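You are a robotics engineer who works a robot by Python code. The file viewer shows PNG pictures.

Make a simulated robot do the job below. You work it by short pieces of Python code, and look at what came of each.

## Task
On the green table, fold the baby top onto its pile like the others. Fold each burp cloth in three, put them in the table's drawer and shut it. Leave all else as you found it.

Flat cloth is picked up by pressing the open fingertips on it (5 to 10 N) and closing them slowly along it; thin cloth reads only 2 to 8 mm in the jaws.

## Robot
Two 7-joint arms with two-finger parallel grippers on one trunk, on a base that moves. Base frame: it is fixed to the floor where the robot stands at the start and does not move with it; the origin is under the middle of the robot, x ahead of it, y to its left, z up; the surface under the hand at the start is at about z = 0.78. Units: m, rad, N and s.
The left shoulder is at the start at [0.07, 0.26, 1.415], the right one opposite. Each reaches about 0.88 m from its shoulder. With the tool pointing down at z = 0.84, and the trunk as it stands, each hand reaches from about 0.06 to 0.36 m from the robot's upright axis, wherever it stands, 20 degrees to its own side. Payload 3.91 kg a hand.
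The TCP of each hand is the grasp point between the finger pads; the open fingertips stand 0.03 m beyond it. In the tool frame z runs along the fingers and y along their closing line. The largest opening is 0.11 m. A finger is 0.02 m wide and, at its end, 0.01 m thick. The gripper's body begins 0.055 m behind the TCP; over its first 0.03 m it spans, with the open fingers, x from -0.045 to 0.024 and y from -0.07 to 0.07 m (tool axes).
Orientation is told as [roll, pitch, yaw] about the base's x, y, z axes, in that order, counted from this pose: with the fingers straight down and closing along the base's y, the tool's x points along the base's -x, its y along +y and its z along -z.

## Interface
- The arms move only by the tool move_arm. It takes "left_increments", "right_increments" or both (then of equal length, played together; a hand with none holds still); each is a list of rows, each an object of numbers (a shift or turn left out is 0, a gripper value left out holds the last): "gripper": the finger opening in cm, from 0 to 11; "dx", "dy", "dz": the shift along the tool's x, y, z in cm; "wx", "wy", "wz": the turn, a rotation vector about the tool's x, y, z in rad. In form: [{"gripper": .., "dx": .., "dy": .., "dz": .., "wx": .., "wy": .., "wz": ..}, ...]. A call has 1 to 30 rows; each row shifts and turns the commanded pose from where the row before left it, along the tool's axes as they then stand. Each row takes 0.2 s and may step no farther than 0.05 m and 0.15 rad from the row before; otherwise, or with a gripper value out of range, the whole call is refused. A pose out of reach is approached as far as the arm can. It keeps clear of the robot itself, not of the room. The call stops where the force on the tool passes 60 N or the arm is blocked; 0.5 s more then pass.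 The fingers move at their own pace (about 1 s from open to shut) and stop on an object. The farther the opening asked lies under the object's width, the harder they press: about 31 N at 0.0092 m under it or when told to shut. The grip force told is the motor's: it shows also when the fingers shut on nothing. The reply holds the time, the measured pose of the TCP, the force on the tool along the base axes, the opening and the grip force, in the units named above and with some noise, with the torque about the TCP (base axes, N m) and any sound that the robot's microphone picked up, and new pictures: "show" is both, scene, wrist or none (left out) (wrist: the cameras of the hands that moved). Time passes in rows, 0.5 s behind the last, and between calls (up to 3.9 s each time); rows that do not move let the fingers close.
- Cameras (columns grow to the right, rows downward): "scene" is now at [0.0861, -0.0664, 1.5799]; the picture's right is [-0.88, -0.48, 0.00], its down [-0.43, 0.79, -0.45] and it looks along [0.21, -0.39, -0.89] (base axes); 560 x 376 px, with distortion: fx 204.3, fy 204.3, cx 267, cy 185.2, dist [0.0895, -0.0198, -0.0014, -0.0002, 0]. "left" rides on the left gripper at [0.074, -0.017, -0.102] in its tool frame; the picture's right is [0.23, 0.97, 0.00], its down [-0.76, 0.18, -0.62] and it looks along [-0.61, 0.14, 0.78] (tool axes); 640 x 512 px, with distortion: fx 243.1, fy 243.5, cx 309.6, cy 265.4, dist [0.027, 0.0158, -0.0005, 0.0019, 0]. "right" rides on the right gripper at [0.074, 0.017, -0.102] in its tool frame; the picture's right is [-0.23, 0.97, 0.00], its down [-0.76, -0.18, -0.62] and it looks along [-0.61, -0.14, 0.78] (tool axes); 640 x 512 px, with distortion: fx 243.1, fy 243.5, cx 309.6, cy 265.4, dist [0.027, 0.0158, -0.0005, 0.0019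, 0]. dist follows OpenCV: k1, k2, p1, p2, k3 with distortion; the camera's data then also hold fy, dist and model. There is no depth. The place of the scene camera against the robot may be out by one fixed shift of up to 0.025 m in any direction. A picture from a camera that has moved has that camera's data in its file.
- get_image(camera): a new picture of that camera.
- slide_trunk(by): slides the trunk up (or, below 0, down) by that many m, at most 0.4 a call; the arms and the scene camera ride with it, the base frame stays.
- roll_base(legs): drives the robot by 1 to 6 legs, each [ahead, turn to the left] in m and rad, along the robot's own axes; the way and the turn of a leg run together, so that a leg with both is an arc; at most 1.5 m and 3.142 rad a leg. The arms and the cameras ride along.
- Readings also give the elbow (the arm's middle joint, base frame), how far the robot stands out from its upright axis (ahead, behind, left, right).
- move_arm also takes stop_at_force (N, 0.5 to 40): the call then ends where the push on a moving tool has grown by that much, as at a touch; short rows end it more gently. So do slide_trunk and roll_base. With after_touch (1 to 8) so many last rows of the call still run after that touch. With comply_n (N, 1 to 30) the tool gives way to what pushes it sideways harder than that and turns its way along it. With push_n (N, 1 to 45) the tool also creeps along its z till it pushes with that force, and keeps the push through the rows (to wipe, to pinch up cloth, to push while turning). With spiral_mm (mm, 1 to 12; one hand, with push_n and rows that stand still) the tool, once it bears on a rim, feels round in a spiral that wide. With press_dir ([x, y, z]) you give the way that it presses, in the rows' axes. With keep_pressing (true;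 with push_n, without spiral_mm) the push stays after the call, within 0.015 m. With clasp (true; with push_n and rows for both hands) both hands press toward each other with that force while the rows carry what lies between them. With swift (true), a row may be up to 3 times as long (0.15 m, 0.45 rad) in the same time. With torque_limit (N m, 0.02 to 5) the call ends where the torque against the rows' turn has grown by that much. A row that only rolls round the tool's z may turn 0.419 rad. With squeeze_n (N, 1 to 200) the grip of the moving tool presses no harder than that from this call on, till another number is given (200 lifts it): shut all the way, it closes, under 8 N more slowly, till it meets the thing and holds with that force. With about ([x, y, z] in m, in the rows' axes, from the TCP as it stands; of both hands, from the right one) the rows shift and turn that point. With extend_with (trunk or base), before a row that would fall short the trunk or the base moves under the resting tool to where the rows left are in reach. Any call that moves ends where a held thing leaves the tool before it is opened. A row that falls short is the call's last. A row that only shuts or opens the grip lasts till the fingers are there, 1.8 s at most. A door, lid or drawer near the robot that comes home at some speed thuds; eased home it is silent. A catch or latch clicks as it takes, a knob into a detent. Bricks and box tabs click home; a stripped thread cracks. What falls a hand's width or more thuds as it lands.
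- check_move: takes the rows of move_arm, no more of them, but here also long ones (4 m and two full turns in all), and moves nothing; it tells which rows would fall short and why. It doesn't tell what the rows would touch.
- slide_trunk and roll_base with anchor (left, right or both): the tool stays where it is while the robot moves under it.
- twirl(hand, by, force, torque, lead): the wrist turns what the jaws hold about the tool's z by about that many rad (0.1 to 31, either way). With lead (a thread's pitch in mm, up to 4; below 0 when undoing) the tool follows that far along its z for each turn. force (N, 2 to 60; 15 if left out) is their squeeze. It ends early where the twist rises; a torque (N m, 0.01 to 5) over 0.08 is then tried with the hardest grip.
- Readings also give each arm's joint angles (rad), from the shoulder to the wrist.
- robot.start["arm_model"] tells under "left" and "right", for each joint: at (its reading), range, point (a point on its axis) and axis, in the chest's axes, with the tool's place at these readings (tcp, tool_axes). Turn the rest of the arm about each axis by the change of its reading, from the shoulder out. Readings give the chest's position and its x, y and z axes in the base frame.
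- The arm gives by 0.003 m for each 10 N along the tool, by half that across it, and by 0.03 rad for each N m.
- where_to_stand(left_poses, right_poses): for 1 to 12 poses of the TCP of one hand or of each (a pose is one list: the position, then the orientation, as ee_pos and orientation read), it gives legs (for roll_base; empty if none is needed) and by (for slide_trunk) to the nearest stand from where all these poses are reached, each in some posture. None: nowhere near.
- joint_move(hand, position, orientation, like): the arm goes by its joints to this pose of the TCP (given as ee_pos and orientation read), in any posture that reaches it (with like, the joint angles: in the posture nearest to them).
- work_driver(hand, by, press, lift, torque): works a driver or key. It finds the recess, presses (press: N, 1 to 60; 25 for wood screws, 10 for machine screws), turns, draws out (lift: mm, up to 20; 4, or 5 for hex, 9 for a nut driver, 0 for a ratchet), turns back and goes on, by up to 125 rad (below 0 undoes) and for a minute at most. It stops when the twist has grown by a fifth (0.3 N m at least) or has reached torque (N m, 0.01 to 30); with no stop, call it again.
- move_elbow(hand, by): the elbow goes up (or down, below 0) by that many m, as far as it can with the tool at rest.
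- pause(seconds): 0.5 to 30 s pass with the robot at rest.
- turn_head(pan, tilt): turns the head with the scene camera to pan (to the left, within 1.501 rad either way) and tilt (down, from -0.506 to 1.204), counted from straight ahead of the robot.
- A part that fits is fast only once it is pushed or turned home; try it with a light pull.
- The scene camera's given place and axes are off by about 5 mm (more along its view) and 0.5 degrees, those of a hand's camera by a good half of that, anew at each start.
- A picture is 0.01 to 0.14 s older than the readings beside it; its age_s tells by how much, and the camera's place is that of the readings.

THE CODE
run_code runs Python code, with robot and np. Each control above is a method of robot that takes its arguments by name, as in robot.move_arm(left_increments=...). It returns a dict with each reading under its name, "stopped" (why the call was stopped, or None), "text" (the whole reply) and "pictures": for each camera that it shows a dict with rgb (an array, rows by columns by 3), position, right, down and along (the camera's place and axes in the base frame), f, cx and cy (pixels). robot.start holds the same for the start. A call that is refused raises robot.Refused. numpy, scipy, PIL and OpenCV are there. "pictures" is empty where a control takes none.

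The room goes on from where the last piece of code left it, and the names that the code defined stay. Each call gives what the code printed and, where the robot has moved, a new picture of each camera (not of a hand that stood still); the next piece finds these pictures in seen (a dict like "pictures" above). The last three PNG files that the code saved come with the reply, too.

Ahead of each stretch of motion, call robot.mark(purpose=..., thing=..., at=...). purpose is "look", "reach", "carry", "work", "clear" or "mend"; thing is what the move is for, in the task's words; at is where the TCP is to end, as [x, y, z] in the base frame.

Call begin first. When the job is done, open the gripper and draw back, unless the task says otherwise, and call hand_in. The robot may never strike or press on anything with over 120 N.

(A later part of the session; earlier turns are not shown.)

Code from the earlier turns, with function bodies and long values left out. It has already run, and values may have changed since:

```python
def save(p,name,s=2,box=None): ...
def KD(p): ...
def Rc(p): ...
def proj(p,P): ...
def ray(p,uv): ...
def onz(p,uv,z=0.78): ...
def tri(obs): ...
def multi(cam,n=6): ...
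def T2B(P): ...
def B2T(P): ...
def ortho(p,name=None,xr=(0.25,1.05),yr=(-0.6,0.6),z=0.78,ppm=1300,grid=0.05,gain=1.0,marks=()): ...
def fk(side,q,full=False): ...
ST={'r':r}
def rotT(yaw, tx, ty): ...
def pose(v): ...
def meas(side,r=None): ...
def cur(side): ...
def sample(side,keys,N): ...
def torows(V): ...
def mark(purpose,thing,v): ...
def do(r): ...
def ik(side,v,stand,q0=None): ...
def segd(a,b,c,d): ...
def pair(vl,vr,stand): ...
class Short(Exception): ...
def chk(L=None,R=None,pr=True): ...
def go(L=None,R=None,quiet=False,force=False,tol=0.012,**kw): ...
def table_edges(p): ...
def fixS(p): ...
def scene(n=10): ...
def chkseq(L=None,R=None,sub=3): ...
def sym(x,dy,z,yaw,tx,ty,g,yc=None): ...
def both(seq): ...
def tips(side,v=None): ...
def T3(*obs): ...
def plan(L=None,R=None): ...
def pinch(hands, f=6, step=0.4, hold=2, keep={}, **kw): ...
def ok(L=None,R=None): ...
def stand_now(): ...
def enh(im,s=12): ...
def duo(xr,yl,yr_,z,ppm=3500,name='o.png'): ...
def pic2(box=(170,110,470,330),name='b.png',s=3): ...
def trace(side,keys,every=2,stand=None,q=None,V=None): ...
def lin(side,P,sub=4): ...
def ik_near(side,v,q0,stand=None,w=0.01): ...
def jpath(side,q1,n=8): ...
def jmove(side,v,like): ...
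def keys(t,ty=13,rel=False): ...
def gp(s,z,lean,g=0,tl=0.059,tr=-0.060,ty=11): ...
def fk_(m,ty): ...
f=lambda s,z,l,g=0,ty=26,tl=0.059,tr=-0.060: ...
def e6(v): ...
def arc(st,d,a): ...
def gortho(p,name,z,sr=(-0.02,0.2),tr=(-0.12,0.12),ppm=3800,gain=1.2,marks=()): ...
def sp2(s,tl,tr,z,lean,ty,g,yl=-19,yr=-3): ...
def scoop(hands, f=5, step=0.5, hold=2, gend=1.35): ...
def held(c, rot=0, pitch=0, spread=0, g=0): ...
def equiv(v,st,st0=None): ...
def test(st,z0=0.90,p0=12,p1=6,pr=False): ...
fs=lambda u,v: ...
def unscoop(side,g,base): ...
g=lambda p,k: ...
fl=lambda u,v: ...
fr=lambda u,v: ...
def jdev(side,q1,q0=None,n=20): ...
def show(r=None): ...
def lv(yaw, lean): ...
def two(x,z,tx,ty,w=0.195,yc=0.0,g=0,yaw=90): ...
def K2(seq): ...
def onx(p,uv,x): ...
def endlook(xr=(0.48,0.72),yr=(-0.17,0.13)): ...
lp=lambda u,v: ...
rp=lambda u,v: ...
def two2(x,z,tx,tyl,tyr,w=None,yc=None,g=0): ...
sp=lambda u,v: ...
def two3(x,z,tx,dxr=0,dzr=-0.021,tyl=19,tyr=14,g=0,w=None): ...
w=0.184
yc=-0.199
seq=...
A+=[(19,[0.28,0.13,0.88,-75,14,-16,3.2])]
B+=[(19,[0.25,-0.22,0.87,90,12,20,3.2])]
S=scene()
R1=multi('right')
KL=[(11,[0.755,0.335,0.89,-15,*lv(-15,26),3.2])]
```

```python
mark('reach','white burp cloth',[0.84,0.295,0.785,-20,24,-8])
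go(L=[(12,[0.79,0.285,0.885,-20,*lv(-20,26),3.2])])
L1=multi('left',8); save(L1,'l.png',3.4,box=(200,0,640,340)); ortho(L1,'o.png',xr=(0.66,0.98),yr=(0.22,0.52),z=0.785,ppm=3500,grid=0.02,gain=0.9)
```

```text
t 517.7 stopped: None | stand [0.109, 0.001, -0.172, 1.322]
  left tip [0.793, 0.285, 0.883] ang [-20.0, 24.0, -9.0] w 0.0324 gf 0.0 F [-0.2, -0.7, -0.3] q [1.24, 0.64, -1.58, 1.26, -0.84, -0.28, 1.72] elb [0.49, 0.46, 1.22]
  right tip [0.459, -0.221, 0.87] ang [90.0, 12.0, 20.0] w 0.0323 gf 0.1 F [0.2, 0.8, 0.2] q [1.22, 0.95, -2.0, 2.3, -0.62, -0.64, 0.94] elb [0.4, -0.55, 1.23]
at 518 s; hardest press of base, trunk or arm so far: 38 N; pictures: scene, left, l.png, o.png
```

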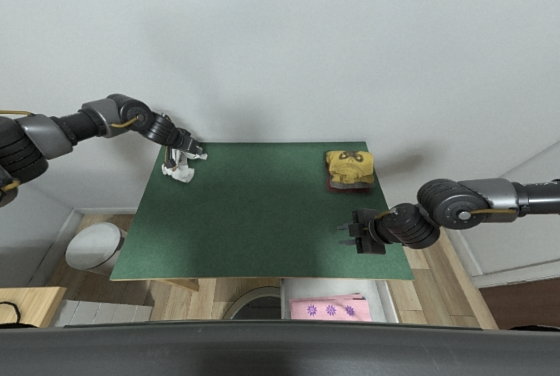

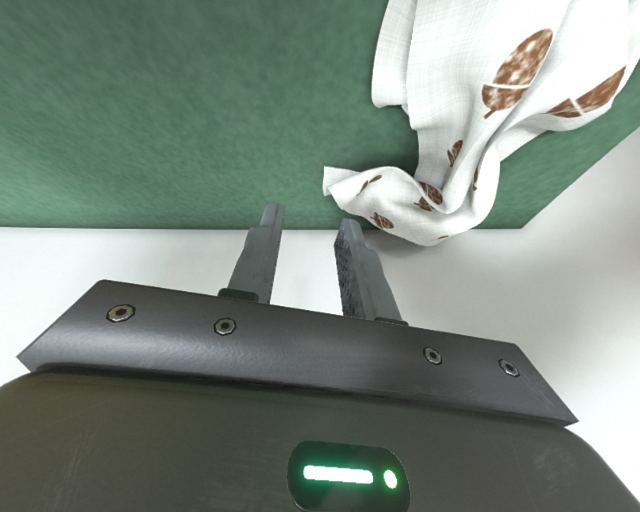

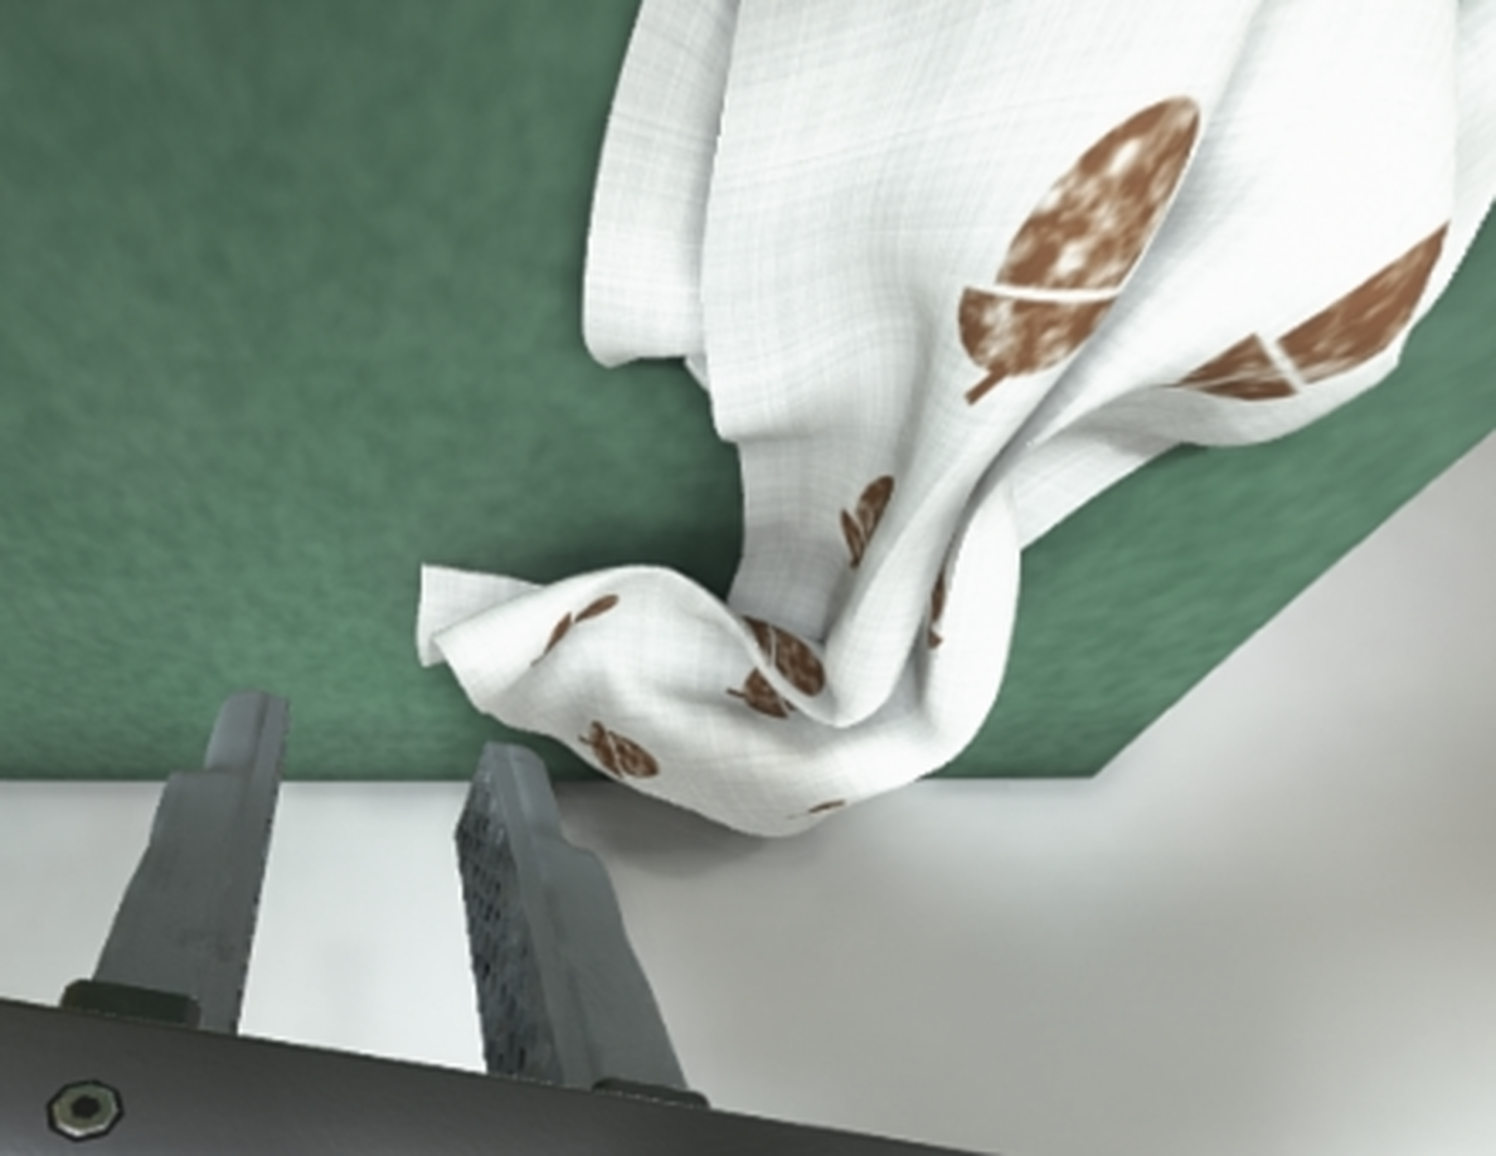

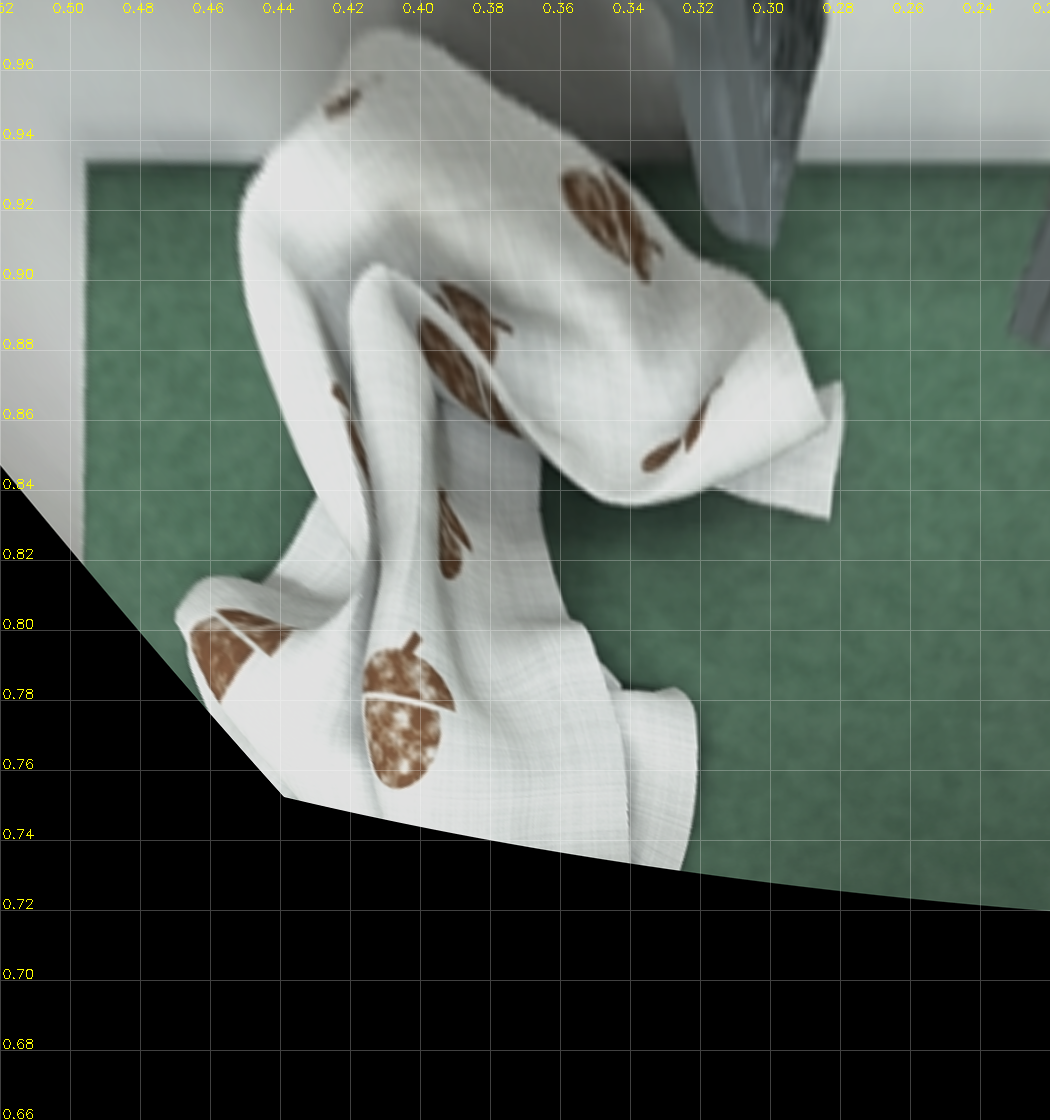

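```python
LA=L1
for zc in (1.322,1.24):
  for yaw in (-10,-35):
    for ln in (15,22,30,38):
        v=[0.846,0.295,0.784,yaw,*lv(yaw,ln),2.4]
        q,e=ik_near('left',v,ST['r']['left_joint angles'],stand=(0.109,0,0,zc))
        print(zc,yaw,ln,q.round(2).tolist(),round(e,4))
save(LA,'l.png',10,box=(305,145,415,235))
```

```text
1.322 -10 15 [1.18, 0.08, -2.57, 0.21, -0.43, 0.6, 2.29] 0.0079
1.322 -10 22 [1.18, 0.18, -2.03, 0.34, -0.61, 0.23, 1.85] 0.0001
1.322 -10 30 [1.09, 0.38, -1.63, 0.68, -0.55, -0.14, 1.63] 0.0
1.322 -10 38 [1.03, 0.47, -1.63, 0.85, -0.36, -0.24, 1.61] 0.0
1.322 -35 15 [1.17, 0.12, -2.57, 0.2, -0.33, 0.7, 1.9] 0.0138
1.322 -35 22 [1.15, 0.15, -2.57, 0.19, -0.17, 0.69, 1.97] 0.0013
1.322 -35 30 [1.15, 0.29, -1.99, 0.41, -0.41, 0.4, 1.45] 0.0
1.322 -35 38 [1.08, 0.41, -1.76, 0.56, -0.34, 0.29, 1.3] 0.0
1.24 -10 15 [1.35, 0.2, -1.96, 0.43, -0.91, 0.24, 1.8] 0.0001
1.24 -10 22 [1.27, 0.4, -1.61, 0.76, -0.88, -0.14, 1.71] 0.0
1.24 -10 30 [1.21, 0.52, -1.58, 0.99, -0.72, -0.28, 1.73] 0.0
1.24 -10 38 [1.15, 0.59, -1.58, 1.14, -0.53, -0.37, 1.7] 0.0
1.24 -35 15 [1.38, 0.2, -2.31, 0.45, -0.67, 0.58, 1.63] 0.0001
1.24 -35 22 [1.33, 0.36, -1.87, 0.62, -0.78, 0.26, 1.37] 0.0
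1.24 -35 30 [1.26, 0.5, -1.71, 0.82, -0.67, 0.13, 1.33] 0.0
1.24 -35 38 [1.19, 0.59, -1.65, 0.95, -0.51, 0.09, 1.31] 0.0
at 518 s; hardest press of base, trunk or arm so far: 38 N; pictures: l.png
```

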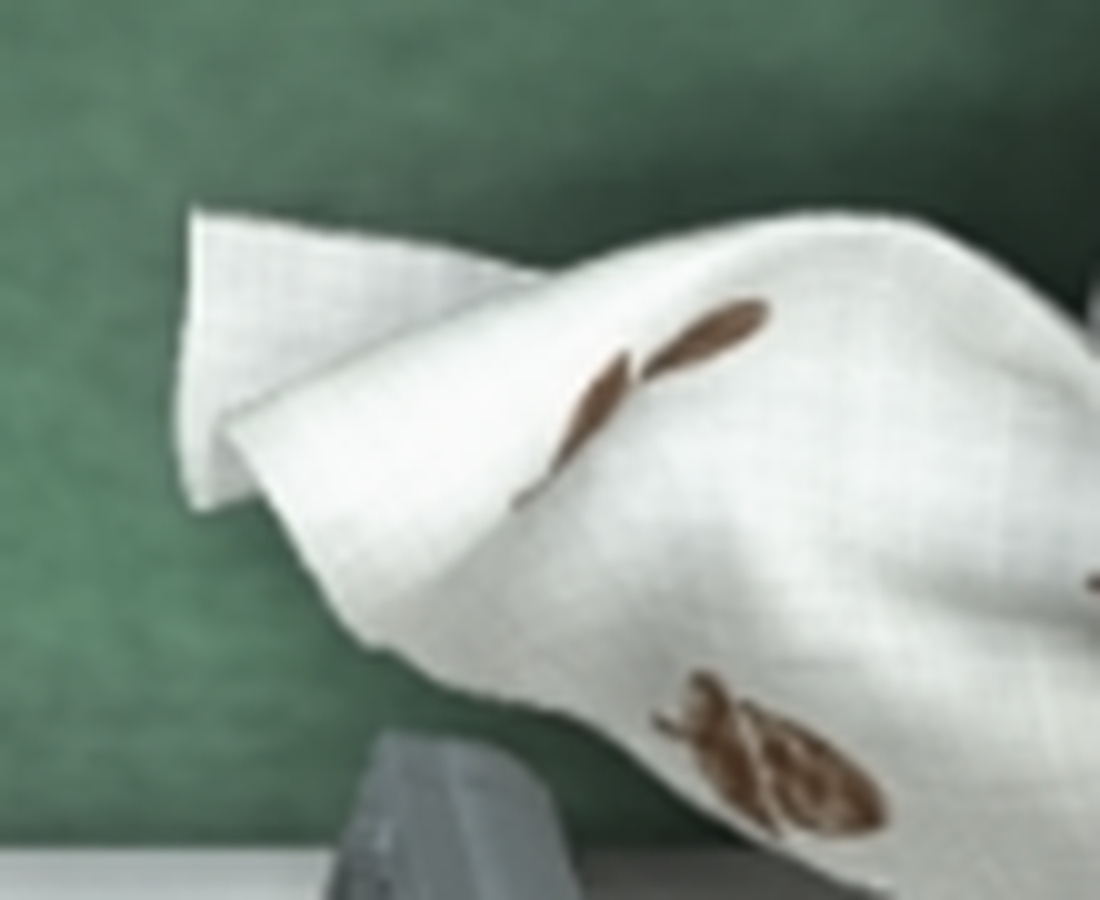

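```python
go(L=[(6,[0.815,0.288,0.828,3,*lv(3,30),2.6])])
LB=multi('left',8); save(LB,'l.png',7,box=(260,120,440,260)); ortho(LB,'o.png',xr=(0.78,0.94),yr=(0.24,0.40),z=0.782,ppm=6000,grid=0.01,gain=0.9,marks=tips('left'))
print(B2T(LA['position']),B2T(LB['position']))
```

```text
t 519.4 stopped: None | stand [0.109, 0.001, -0.172, 1.323]
  left tip [0.814, 0.288, 0.828] ang [3.0, 30.0, 2.0] w 0.0264 gf 0.3 F [-0.2, -0.7, -0.4] q [1.12, 0.52, -1.57, 1.13, -0.7, -0.52, 1.99] elb [0.49, 0.42, 1.17]
  right tip [0.459, -0.221, 0.87] ang [90.0, 12.0, 20.0] w 0.0323 gf 0.1 F [0.1, 0.8, 0.4] q [1.22, 0.95, -2.0, 2.3, -0.62, -0.64, 0.94] elb [0.4, -0.55, 1.23]
[0.67073452 0.31243843 0.9704    ] [0.68437533 0.26470031 0.9056    ]
at 519 s; hardest press of base, trunk or arm so far: 38 N; pictures: scene, left, l.png, o.png
```

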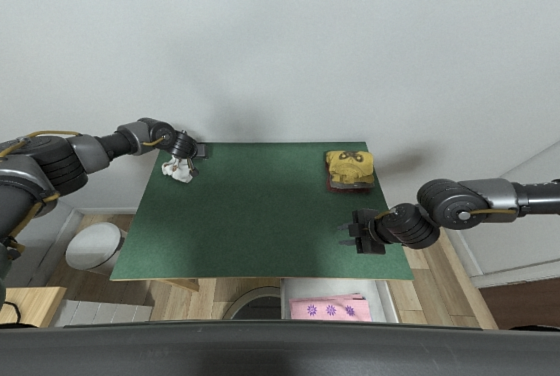

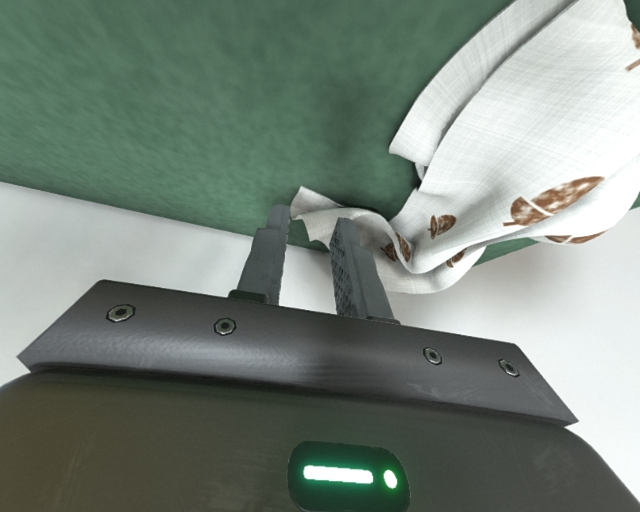

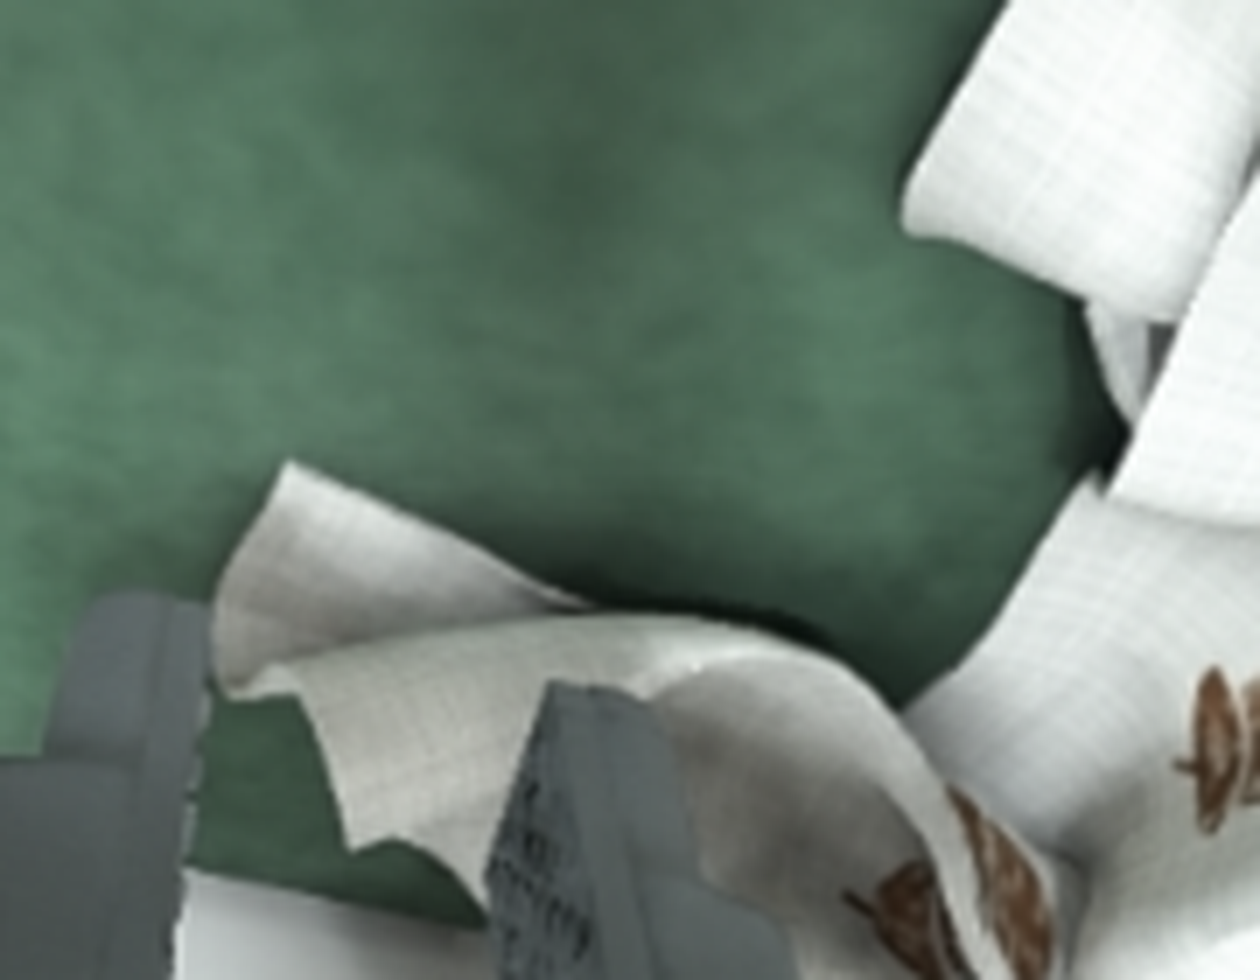

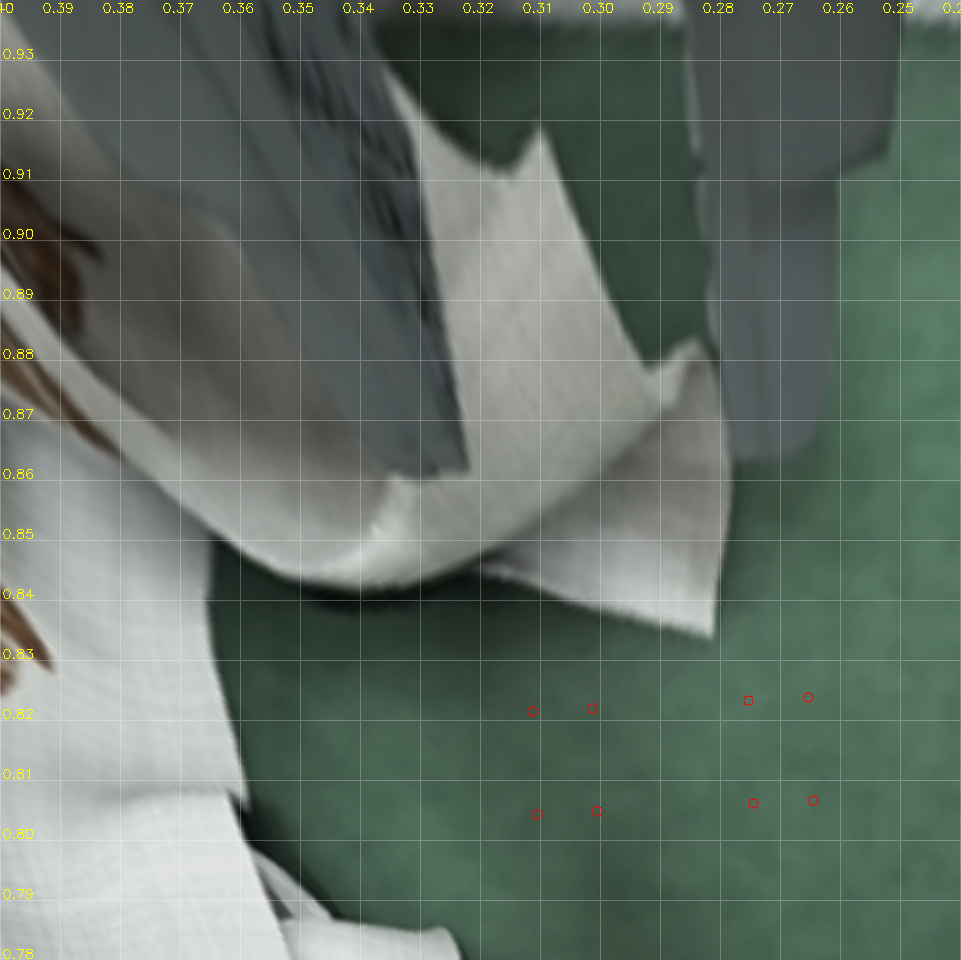

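```python
pa=lambda u,v:(305+u/10-0.45,145+v/10-0.45); pb=lambda u,v:(260+u/7-0.43,120+v/7-0.43)
print('corner',T3((LA,pa(193,208)),(LB,pb(290,460))))
print('curl',T3((LA,pa(200,512)),(LB,pb(228,698))))
print('pleat tip',T3((LA,pa(228,428)),(LB,pb(280,668))))
print('next',T3((LA,pa(370,646)),(LB,pb(350,852))))
print('cross',T3((LA,pa(560,272)),(LB,pb(600,610))))
print('bulge',T3((LA,pa(800,215)),(LB,pb(740,630))))
```

```text
corner (array([0.837, 0.282, 0.779]), [[-0.2, 0.3], [0.3, -0.3]])
curl (array([0.86 , 0.282, 0.796]), [[-0.4, 0.4], [0.5, -0.4]])
pleat tip (array([0.845, 0.286, 0.8  ]), [[-0.6, 0.7], [0.9, -0.6]])
next (array([0.863, 0.3  , 0.811]), [[-0.4, 0.4], [0.5, -0.4]])
cross (array([0.834, 0.317, 0.792]), [[0.5, -0.8], [-0.8, 0.7]])
bulge (array([0.837, 0.338, 0.785]), [[-1.0, 1.4], [1.4, -1.1]])
at 519 s; hardest press of base, trunk or arm so far: 38 N; pictures: none, as the robot has not moved
```

```python
a=[-10,*lv(-10,27)]
KL=[(4,[0.822,0.297,0.797,*a,2.1]),(6,[0.835,0.296,0.790,*a,2.1]),(9,[0.853,0.2935,0.789,*a,2.1]),(11,[0.855,0.293,0.7858,*a,2.1])]
print(ok(L=KL))
go(L=KL)
LC=multi('left',6); save(LC,'l.png',7,box=(240,150,420,290))
```

```text
True
t 522.3 stopped: None | stand [0.109, 0.001, -0.172, 1.323]
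  left tip [0.855, 0.293, 0.786] ang [-10.0, 26.0, -5.0] w 0.0217 gf 0.0 F [-0.5, -0.6, -0.1] q [1.12, 0.3, -1.65, 0.52, -0.62, -0.05, 1.61] elb [0.52, 0.34, 1.16]
  right tip [0.459, -0.221, 0.87] ang [90.0, 12.0, 20.0] w 0.0323 gf 0.1 F [0.1, 0.6, 0.0] q [1.22, 0.95, -2.0, 2.3, -0.62, -0.64, 0.94] elb [0.4, -0.55, 1.23]
at 522 s; hardest press of base, trunk or arm so far: 38 N; pictures: scene, left, l.png
```

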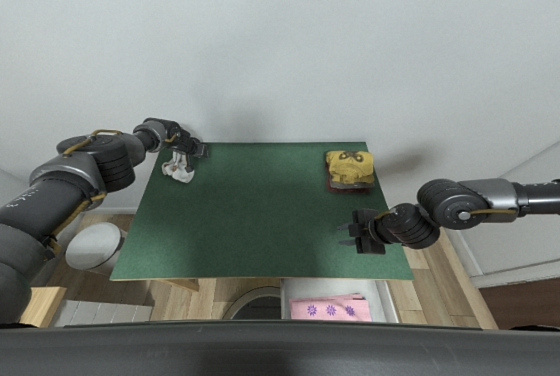

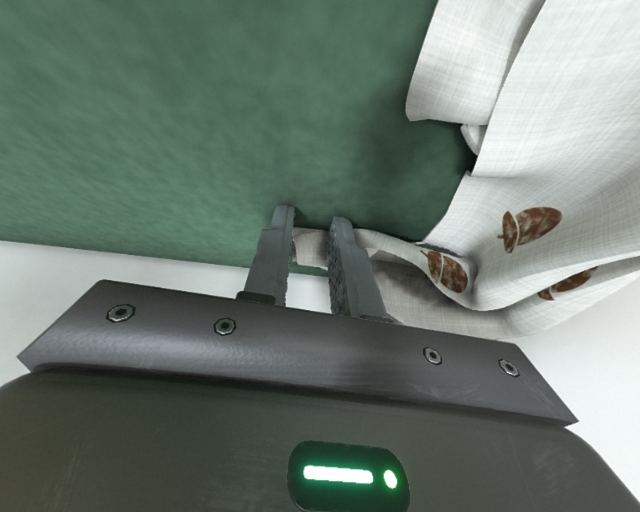

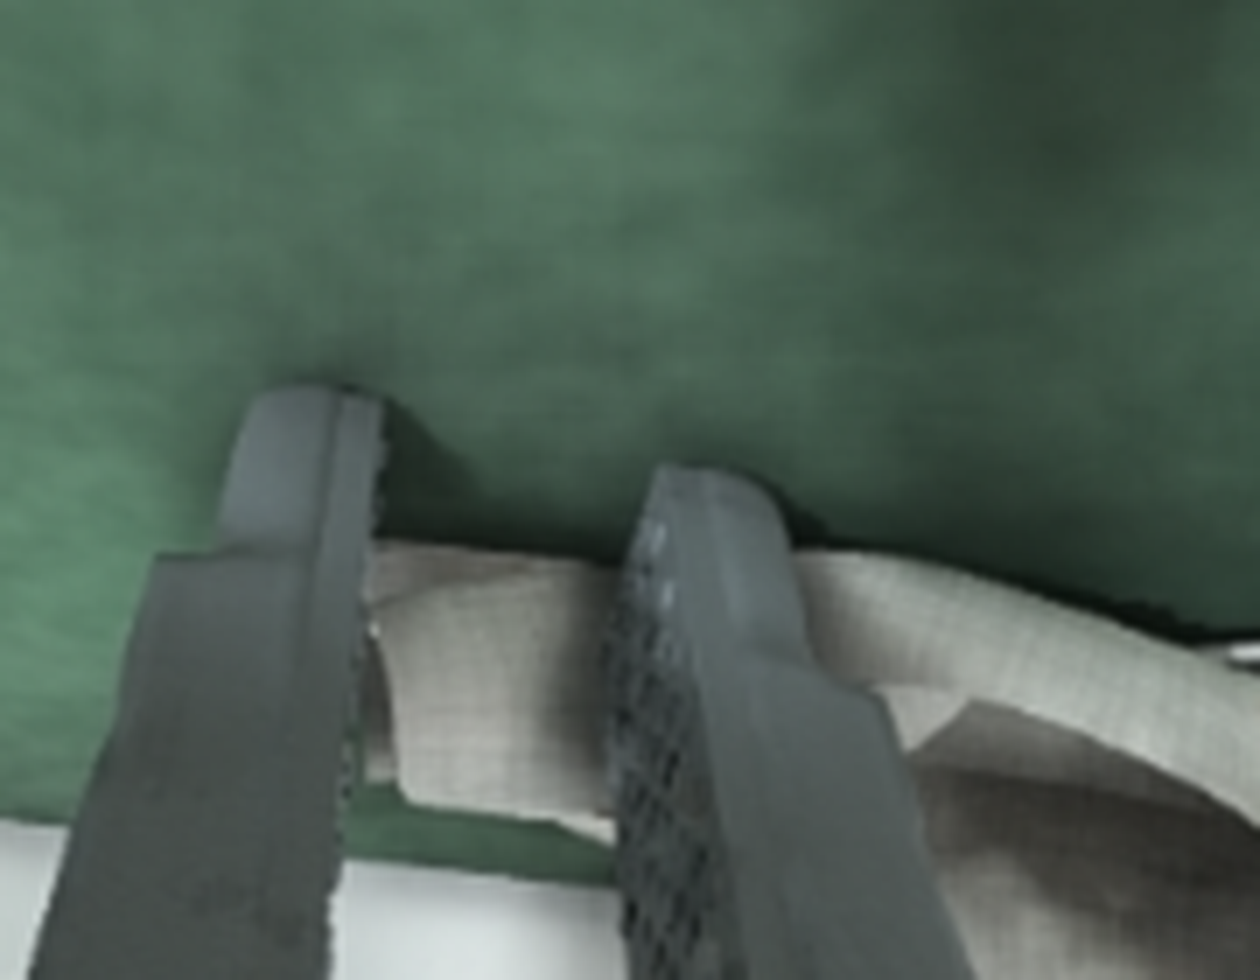

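```python
pc=lambda u,v:(240+u/7-0.43,150+v/7-0.43)
print(B2T(onz(LC,np.array([pc(380,542),pc(600,565),pc(850,552)]),0.782)).round(3))
for z in (0.795,0.8): print(B2T(onz(LC,np.array([pc(368,605),pc(410,800)]),z)).round(3))
for ln in (27,32,36):
    a=[-8,*lv(-8,ln)]
    KL=[(3,[0.848,0.293,0.81,*a,2.6]),(6,[0.868,0.292,0.83,*a,2.6]),(10,[0.882,0.292,0.787,*a,2.6])]
    print(ln,ok(L=KL),ik_near('left',KL[-1][1],ST['r']['left_joint angles']))
```

```text
[[0.862 0.283 0.782]
 [0.862 0.304 0.782]
 [0.855 0.326 0.782]]
[[0.852 0.284 0.795]
 [0.89  0.287 0.795]]
[[0.844 0.285 0.8  ]
 [0.879 0.288 0.8  ]]
27 True (array([ 1.1407232 ,  0.09047084, -2.56562999,  0.18838878, -0.24978851,
        0.4449684 ,  2.4008411 ]), np.float64(0.0044891579561343745))
32 True (array([ 1.1164928 ,  0.1459146 , -1.96937694,  0.22590822, -0.43609711,
        0.19174934,  1.83976175]), np.float64(8.458061479374733e-05))
36 True (array([ 1.07338751,  0.27732393, -1.63625052,  0.46279172, -0.42471046,
       -0.06233045,  1.59390522]), np.float64(1.5984539393092781e-06))
at 522 s; hardest press of base, trunk or arm so far: 38 N; pictures: scene
```

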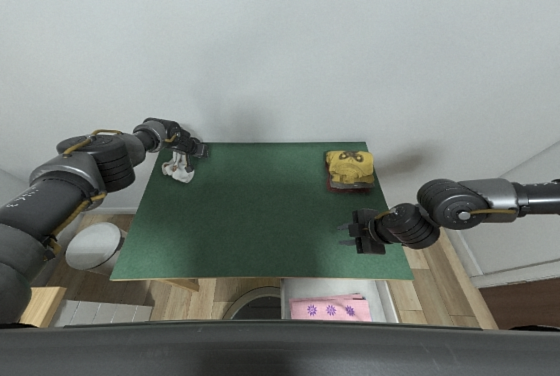

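```python
mark('mend','white burp cloth, corner pushed away',[0.878,0.292,0.787,-8,*lv(-8,33)])
a=[-8,*lv(-8,32)]
go(L=[(3,[0.846,0.293,0.808,-9,*lv(-9,29),2.3]),(6,[0.855,0.292,0.828,*a,2.6])])
LD=multi('left',6); save(LD,'l.png',7,box=(240,130,420,270)); ortho(LD,'o.png',xr=(0.80,0.96),yr=(0.23,0.39),z=0.782,ppm=6000,grid=0.01,gain=1.0,marks=tips('left'))
```

```text
t 523.9 stopped: None | stand [0.109, 0.001, -0.172, 1.323]
  left tip [0.855, 0.292, 0.828] ang [-8.0, 32.0, -4.0] w 0.0248 gf 0.1 F [-0.3, -0.5, -0.2] q [1.15, 0.47, -1.63, 0.9, -0.59, -0.26, 1.73] elb [0.5, 0.4, 1.18]
  right tip [0.459, -0.221, 0.87] ang [90.0, 12.0, 20.0] w 0.0323 gf 0.1 F [0.1, 0.6, 0.0] q [1.22, 0.95, -2.0, 2.3, -0.62, -0.64, 0.94] elb [0.4, -0.55, 1.23]
at 524 s; hardest press of base, trunk or arm so far: 38 N; pictures: scene, left, l.png, o.png
```

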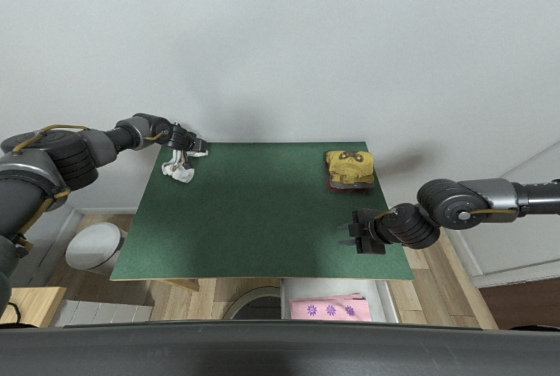

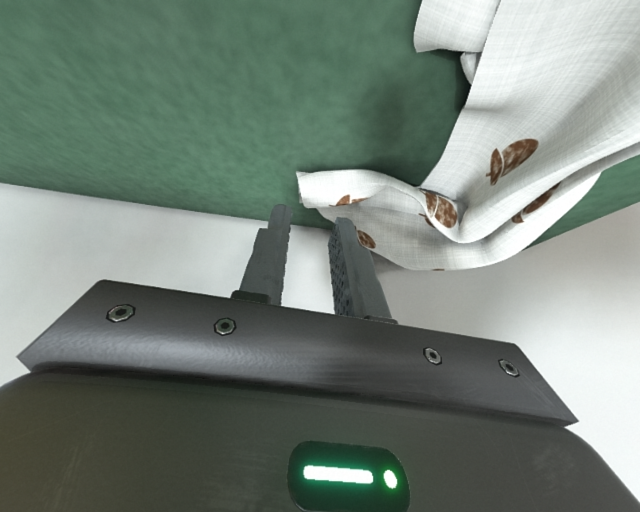

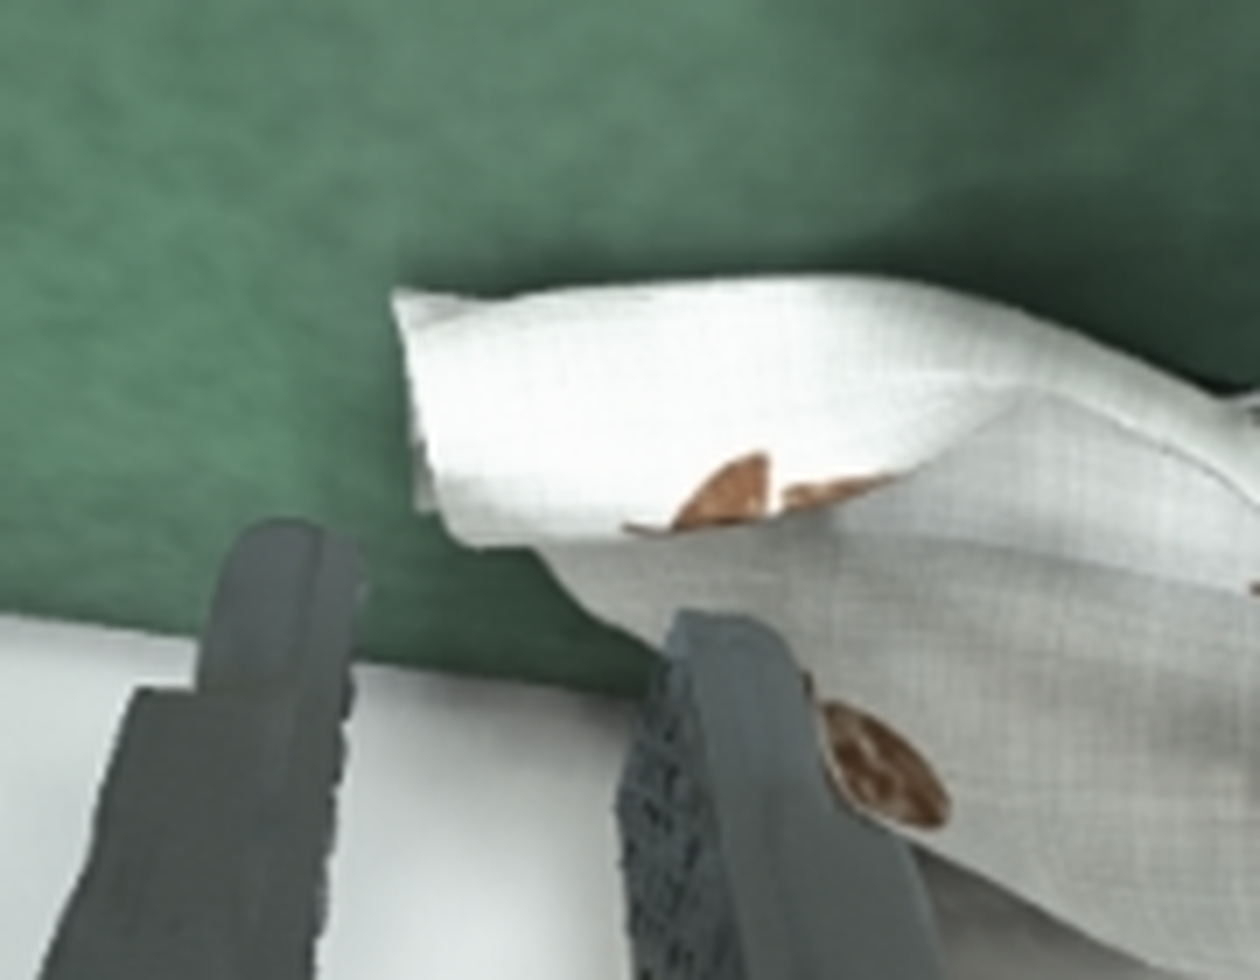

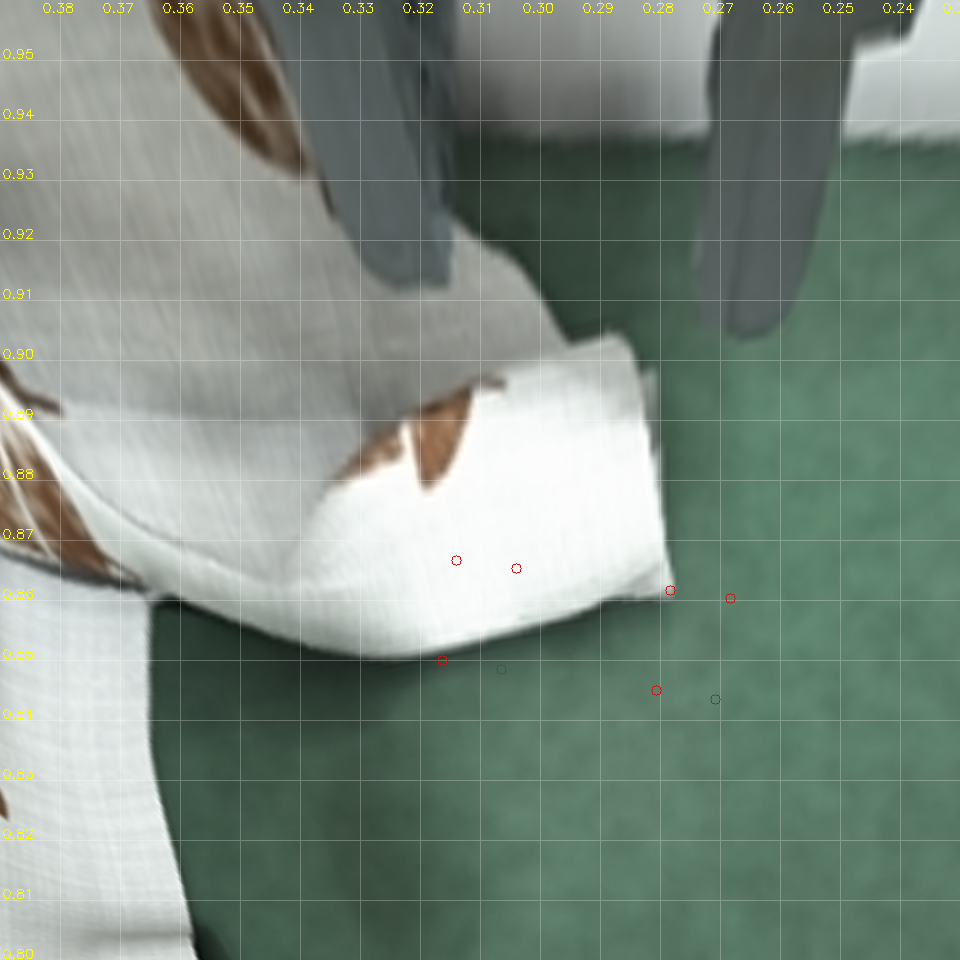

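```python
a=[-6,*lv(-6,33)]
go(L=[(2,[0.868,0.295,0.82,*a,2.8]),(6,[0.873,0.296,0.7885,*a,2.8])],quiet=True)
pinch(['left'],f=6,step=0.5,hold=1,keep={'left':(0,-1)})
LE=multi('left',4); save(LE,'l.png',7,box=(240,150,420,290))
```

```text
t 527.1 stopped: None | stand [0.109, 0.001, -0.172, 1.323]
  left tip [0.874, 0.285, 0.788] ang [-6.0, 33.0, -3.0] w 0.0055 gf 2.9 F [-0.4, 1.2, 6.1] q [1.09, 0.29, -1.62, 0.54, -0.5, -0.14, 1.65] elb [0.51, 0.34, 1.15]
  right tip [0.458, -0.221, 0.871] ang [90.0, 12.0, 20.0] w 0.0323 gf 0.2 F [0.3, 0.7, 0.1] q [1.22, 0.95, -2.0, 2.3, -0.62, -0.64, 0.94] elb [0.4, -0.55, 1.23]
at 527 s; hardest press of base, trunk or arm so far: 38 N; pictures: scene, left, l.png
```

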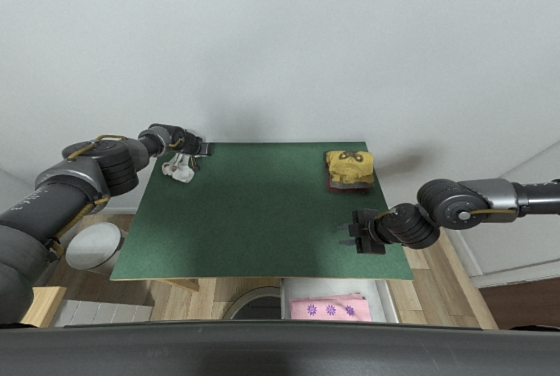

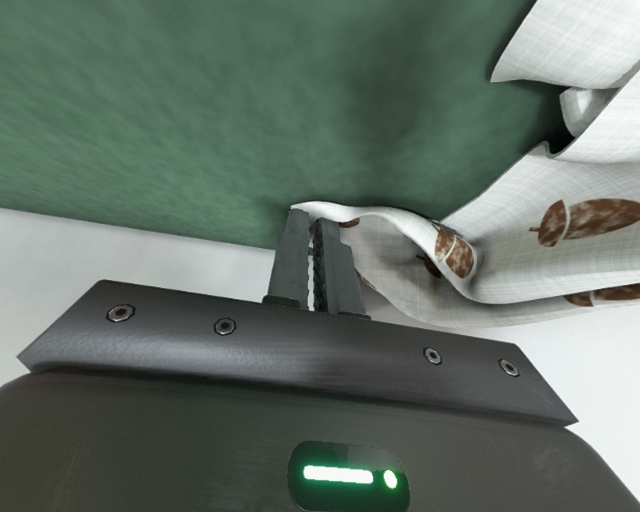

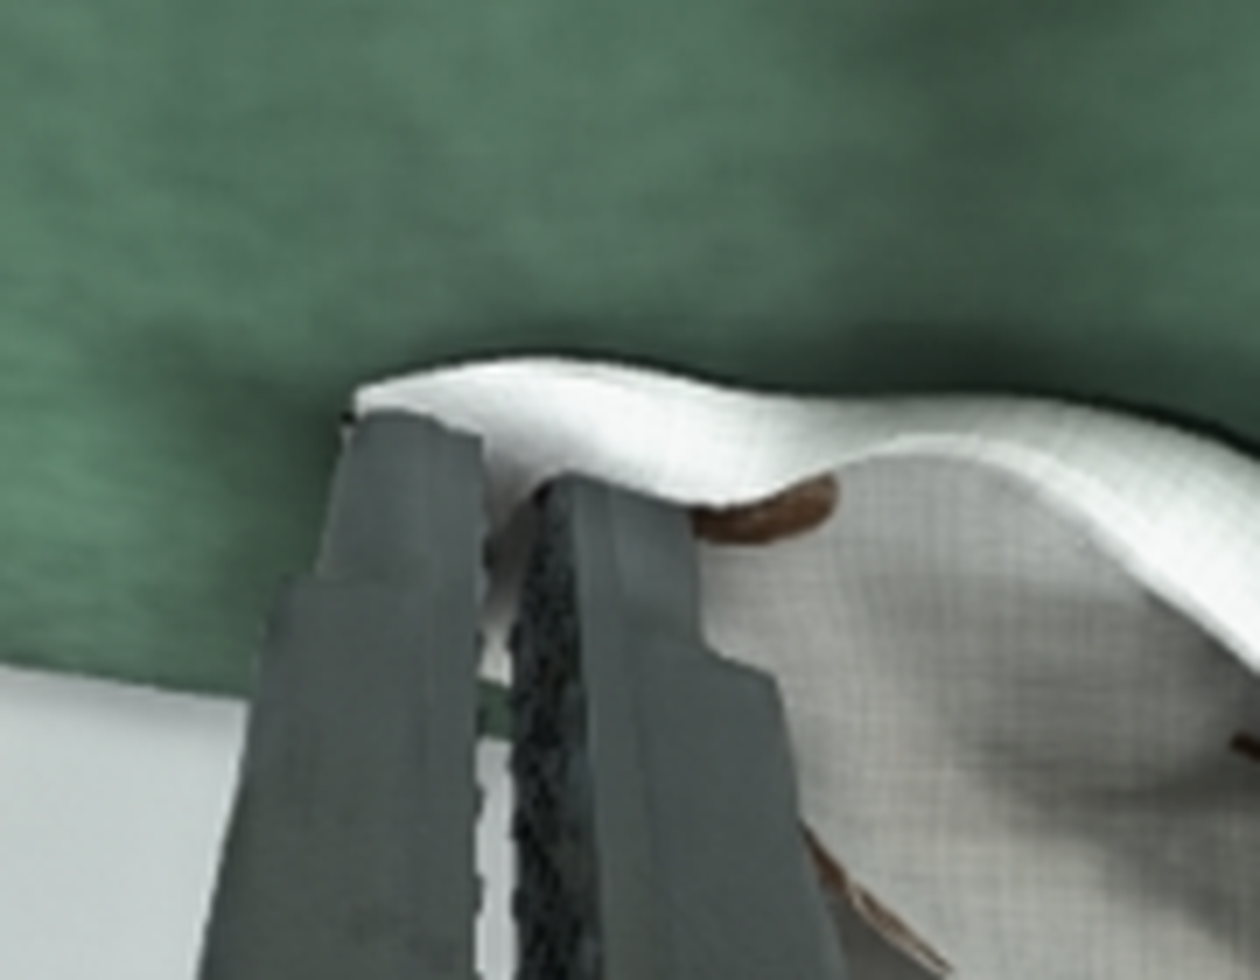

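```python
c=cur('left'); c[2]+=0.0005
mark('work','spread the white burp cloth',[0.58,0.08,0.95,-60,10,-20])
go(L=[(2,c),(5,[0.86,0.27,0.815,-8,31,-5,0]),(9,[0.815,0.22,0.86,-15,26,-8,0])])
LE=multi('left',4); save(LE,'l.png',3.4,box=(200,0,640,340))
```

```text
t 529.4 stopped: None | stand [0.109, 0.001, -0.172, 1.323]
  left tip [0.815, 0.22, 0.858] ang [-15.0, 26.0, -8.0] w 0.0019 gf 30.4 F [0.2, -0.5, -0.6] q [1.19, 0.47, -1.55, 1.13, -0.8, -0.35, 1.78] elb [0.51, 0.4, 1.19]
  right tip [0.459, -0.221, 0.87] ang [90.0, 12.0, 20.0] w 0.0323 gf 0.1 F [0.3, 0.6, -0.1] q [1.22, 0.95, -2.0, 2.3, -0.62, -0.64, 0.94] elb [0.4, -0.55, 1.23]
at 530 s; hardest press of base, trunk or arm so far: 38 N; pictures: scene, left, l.png
```

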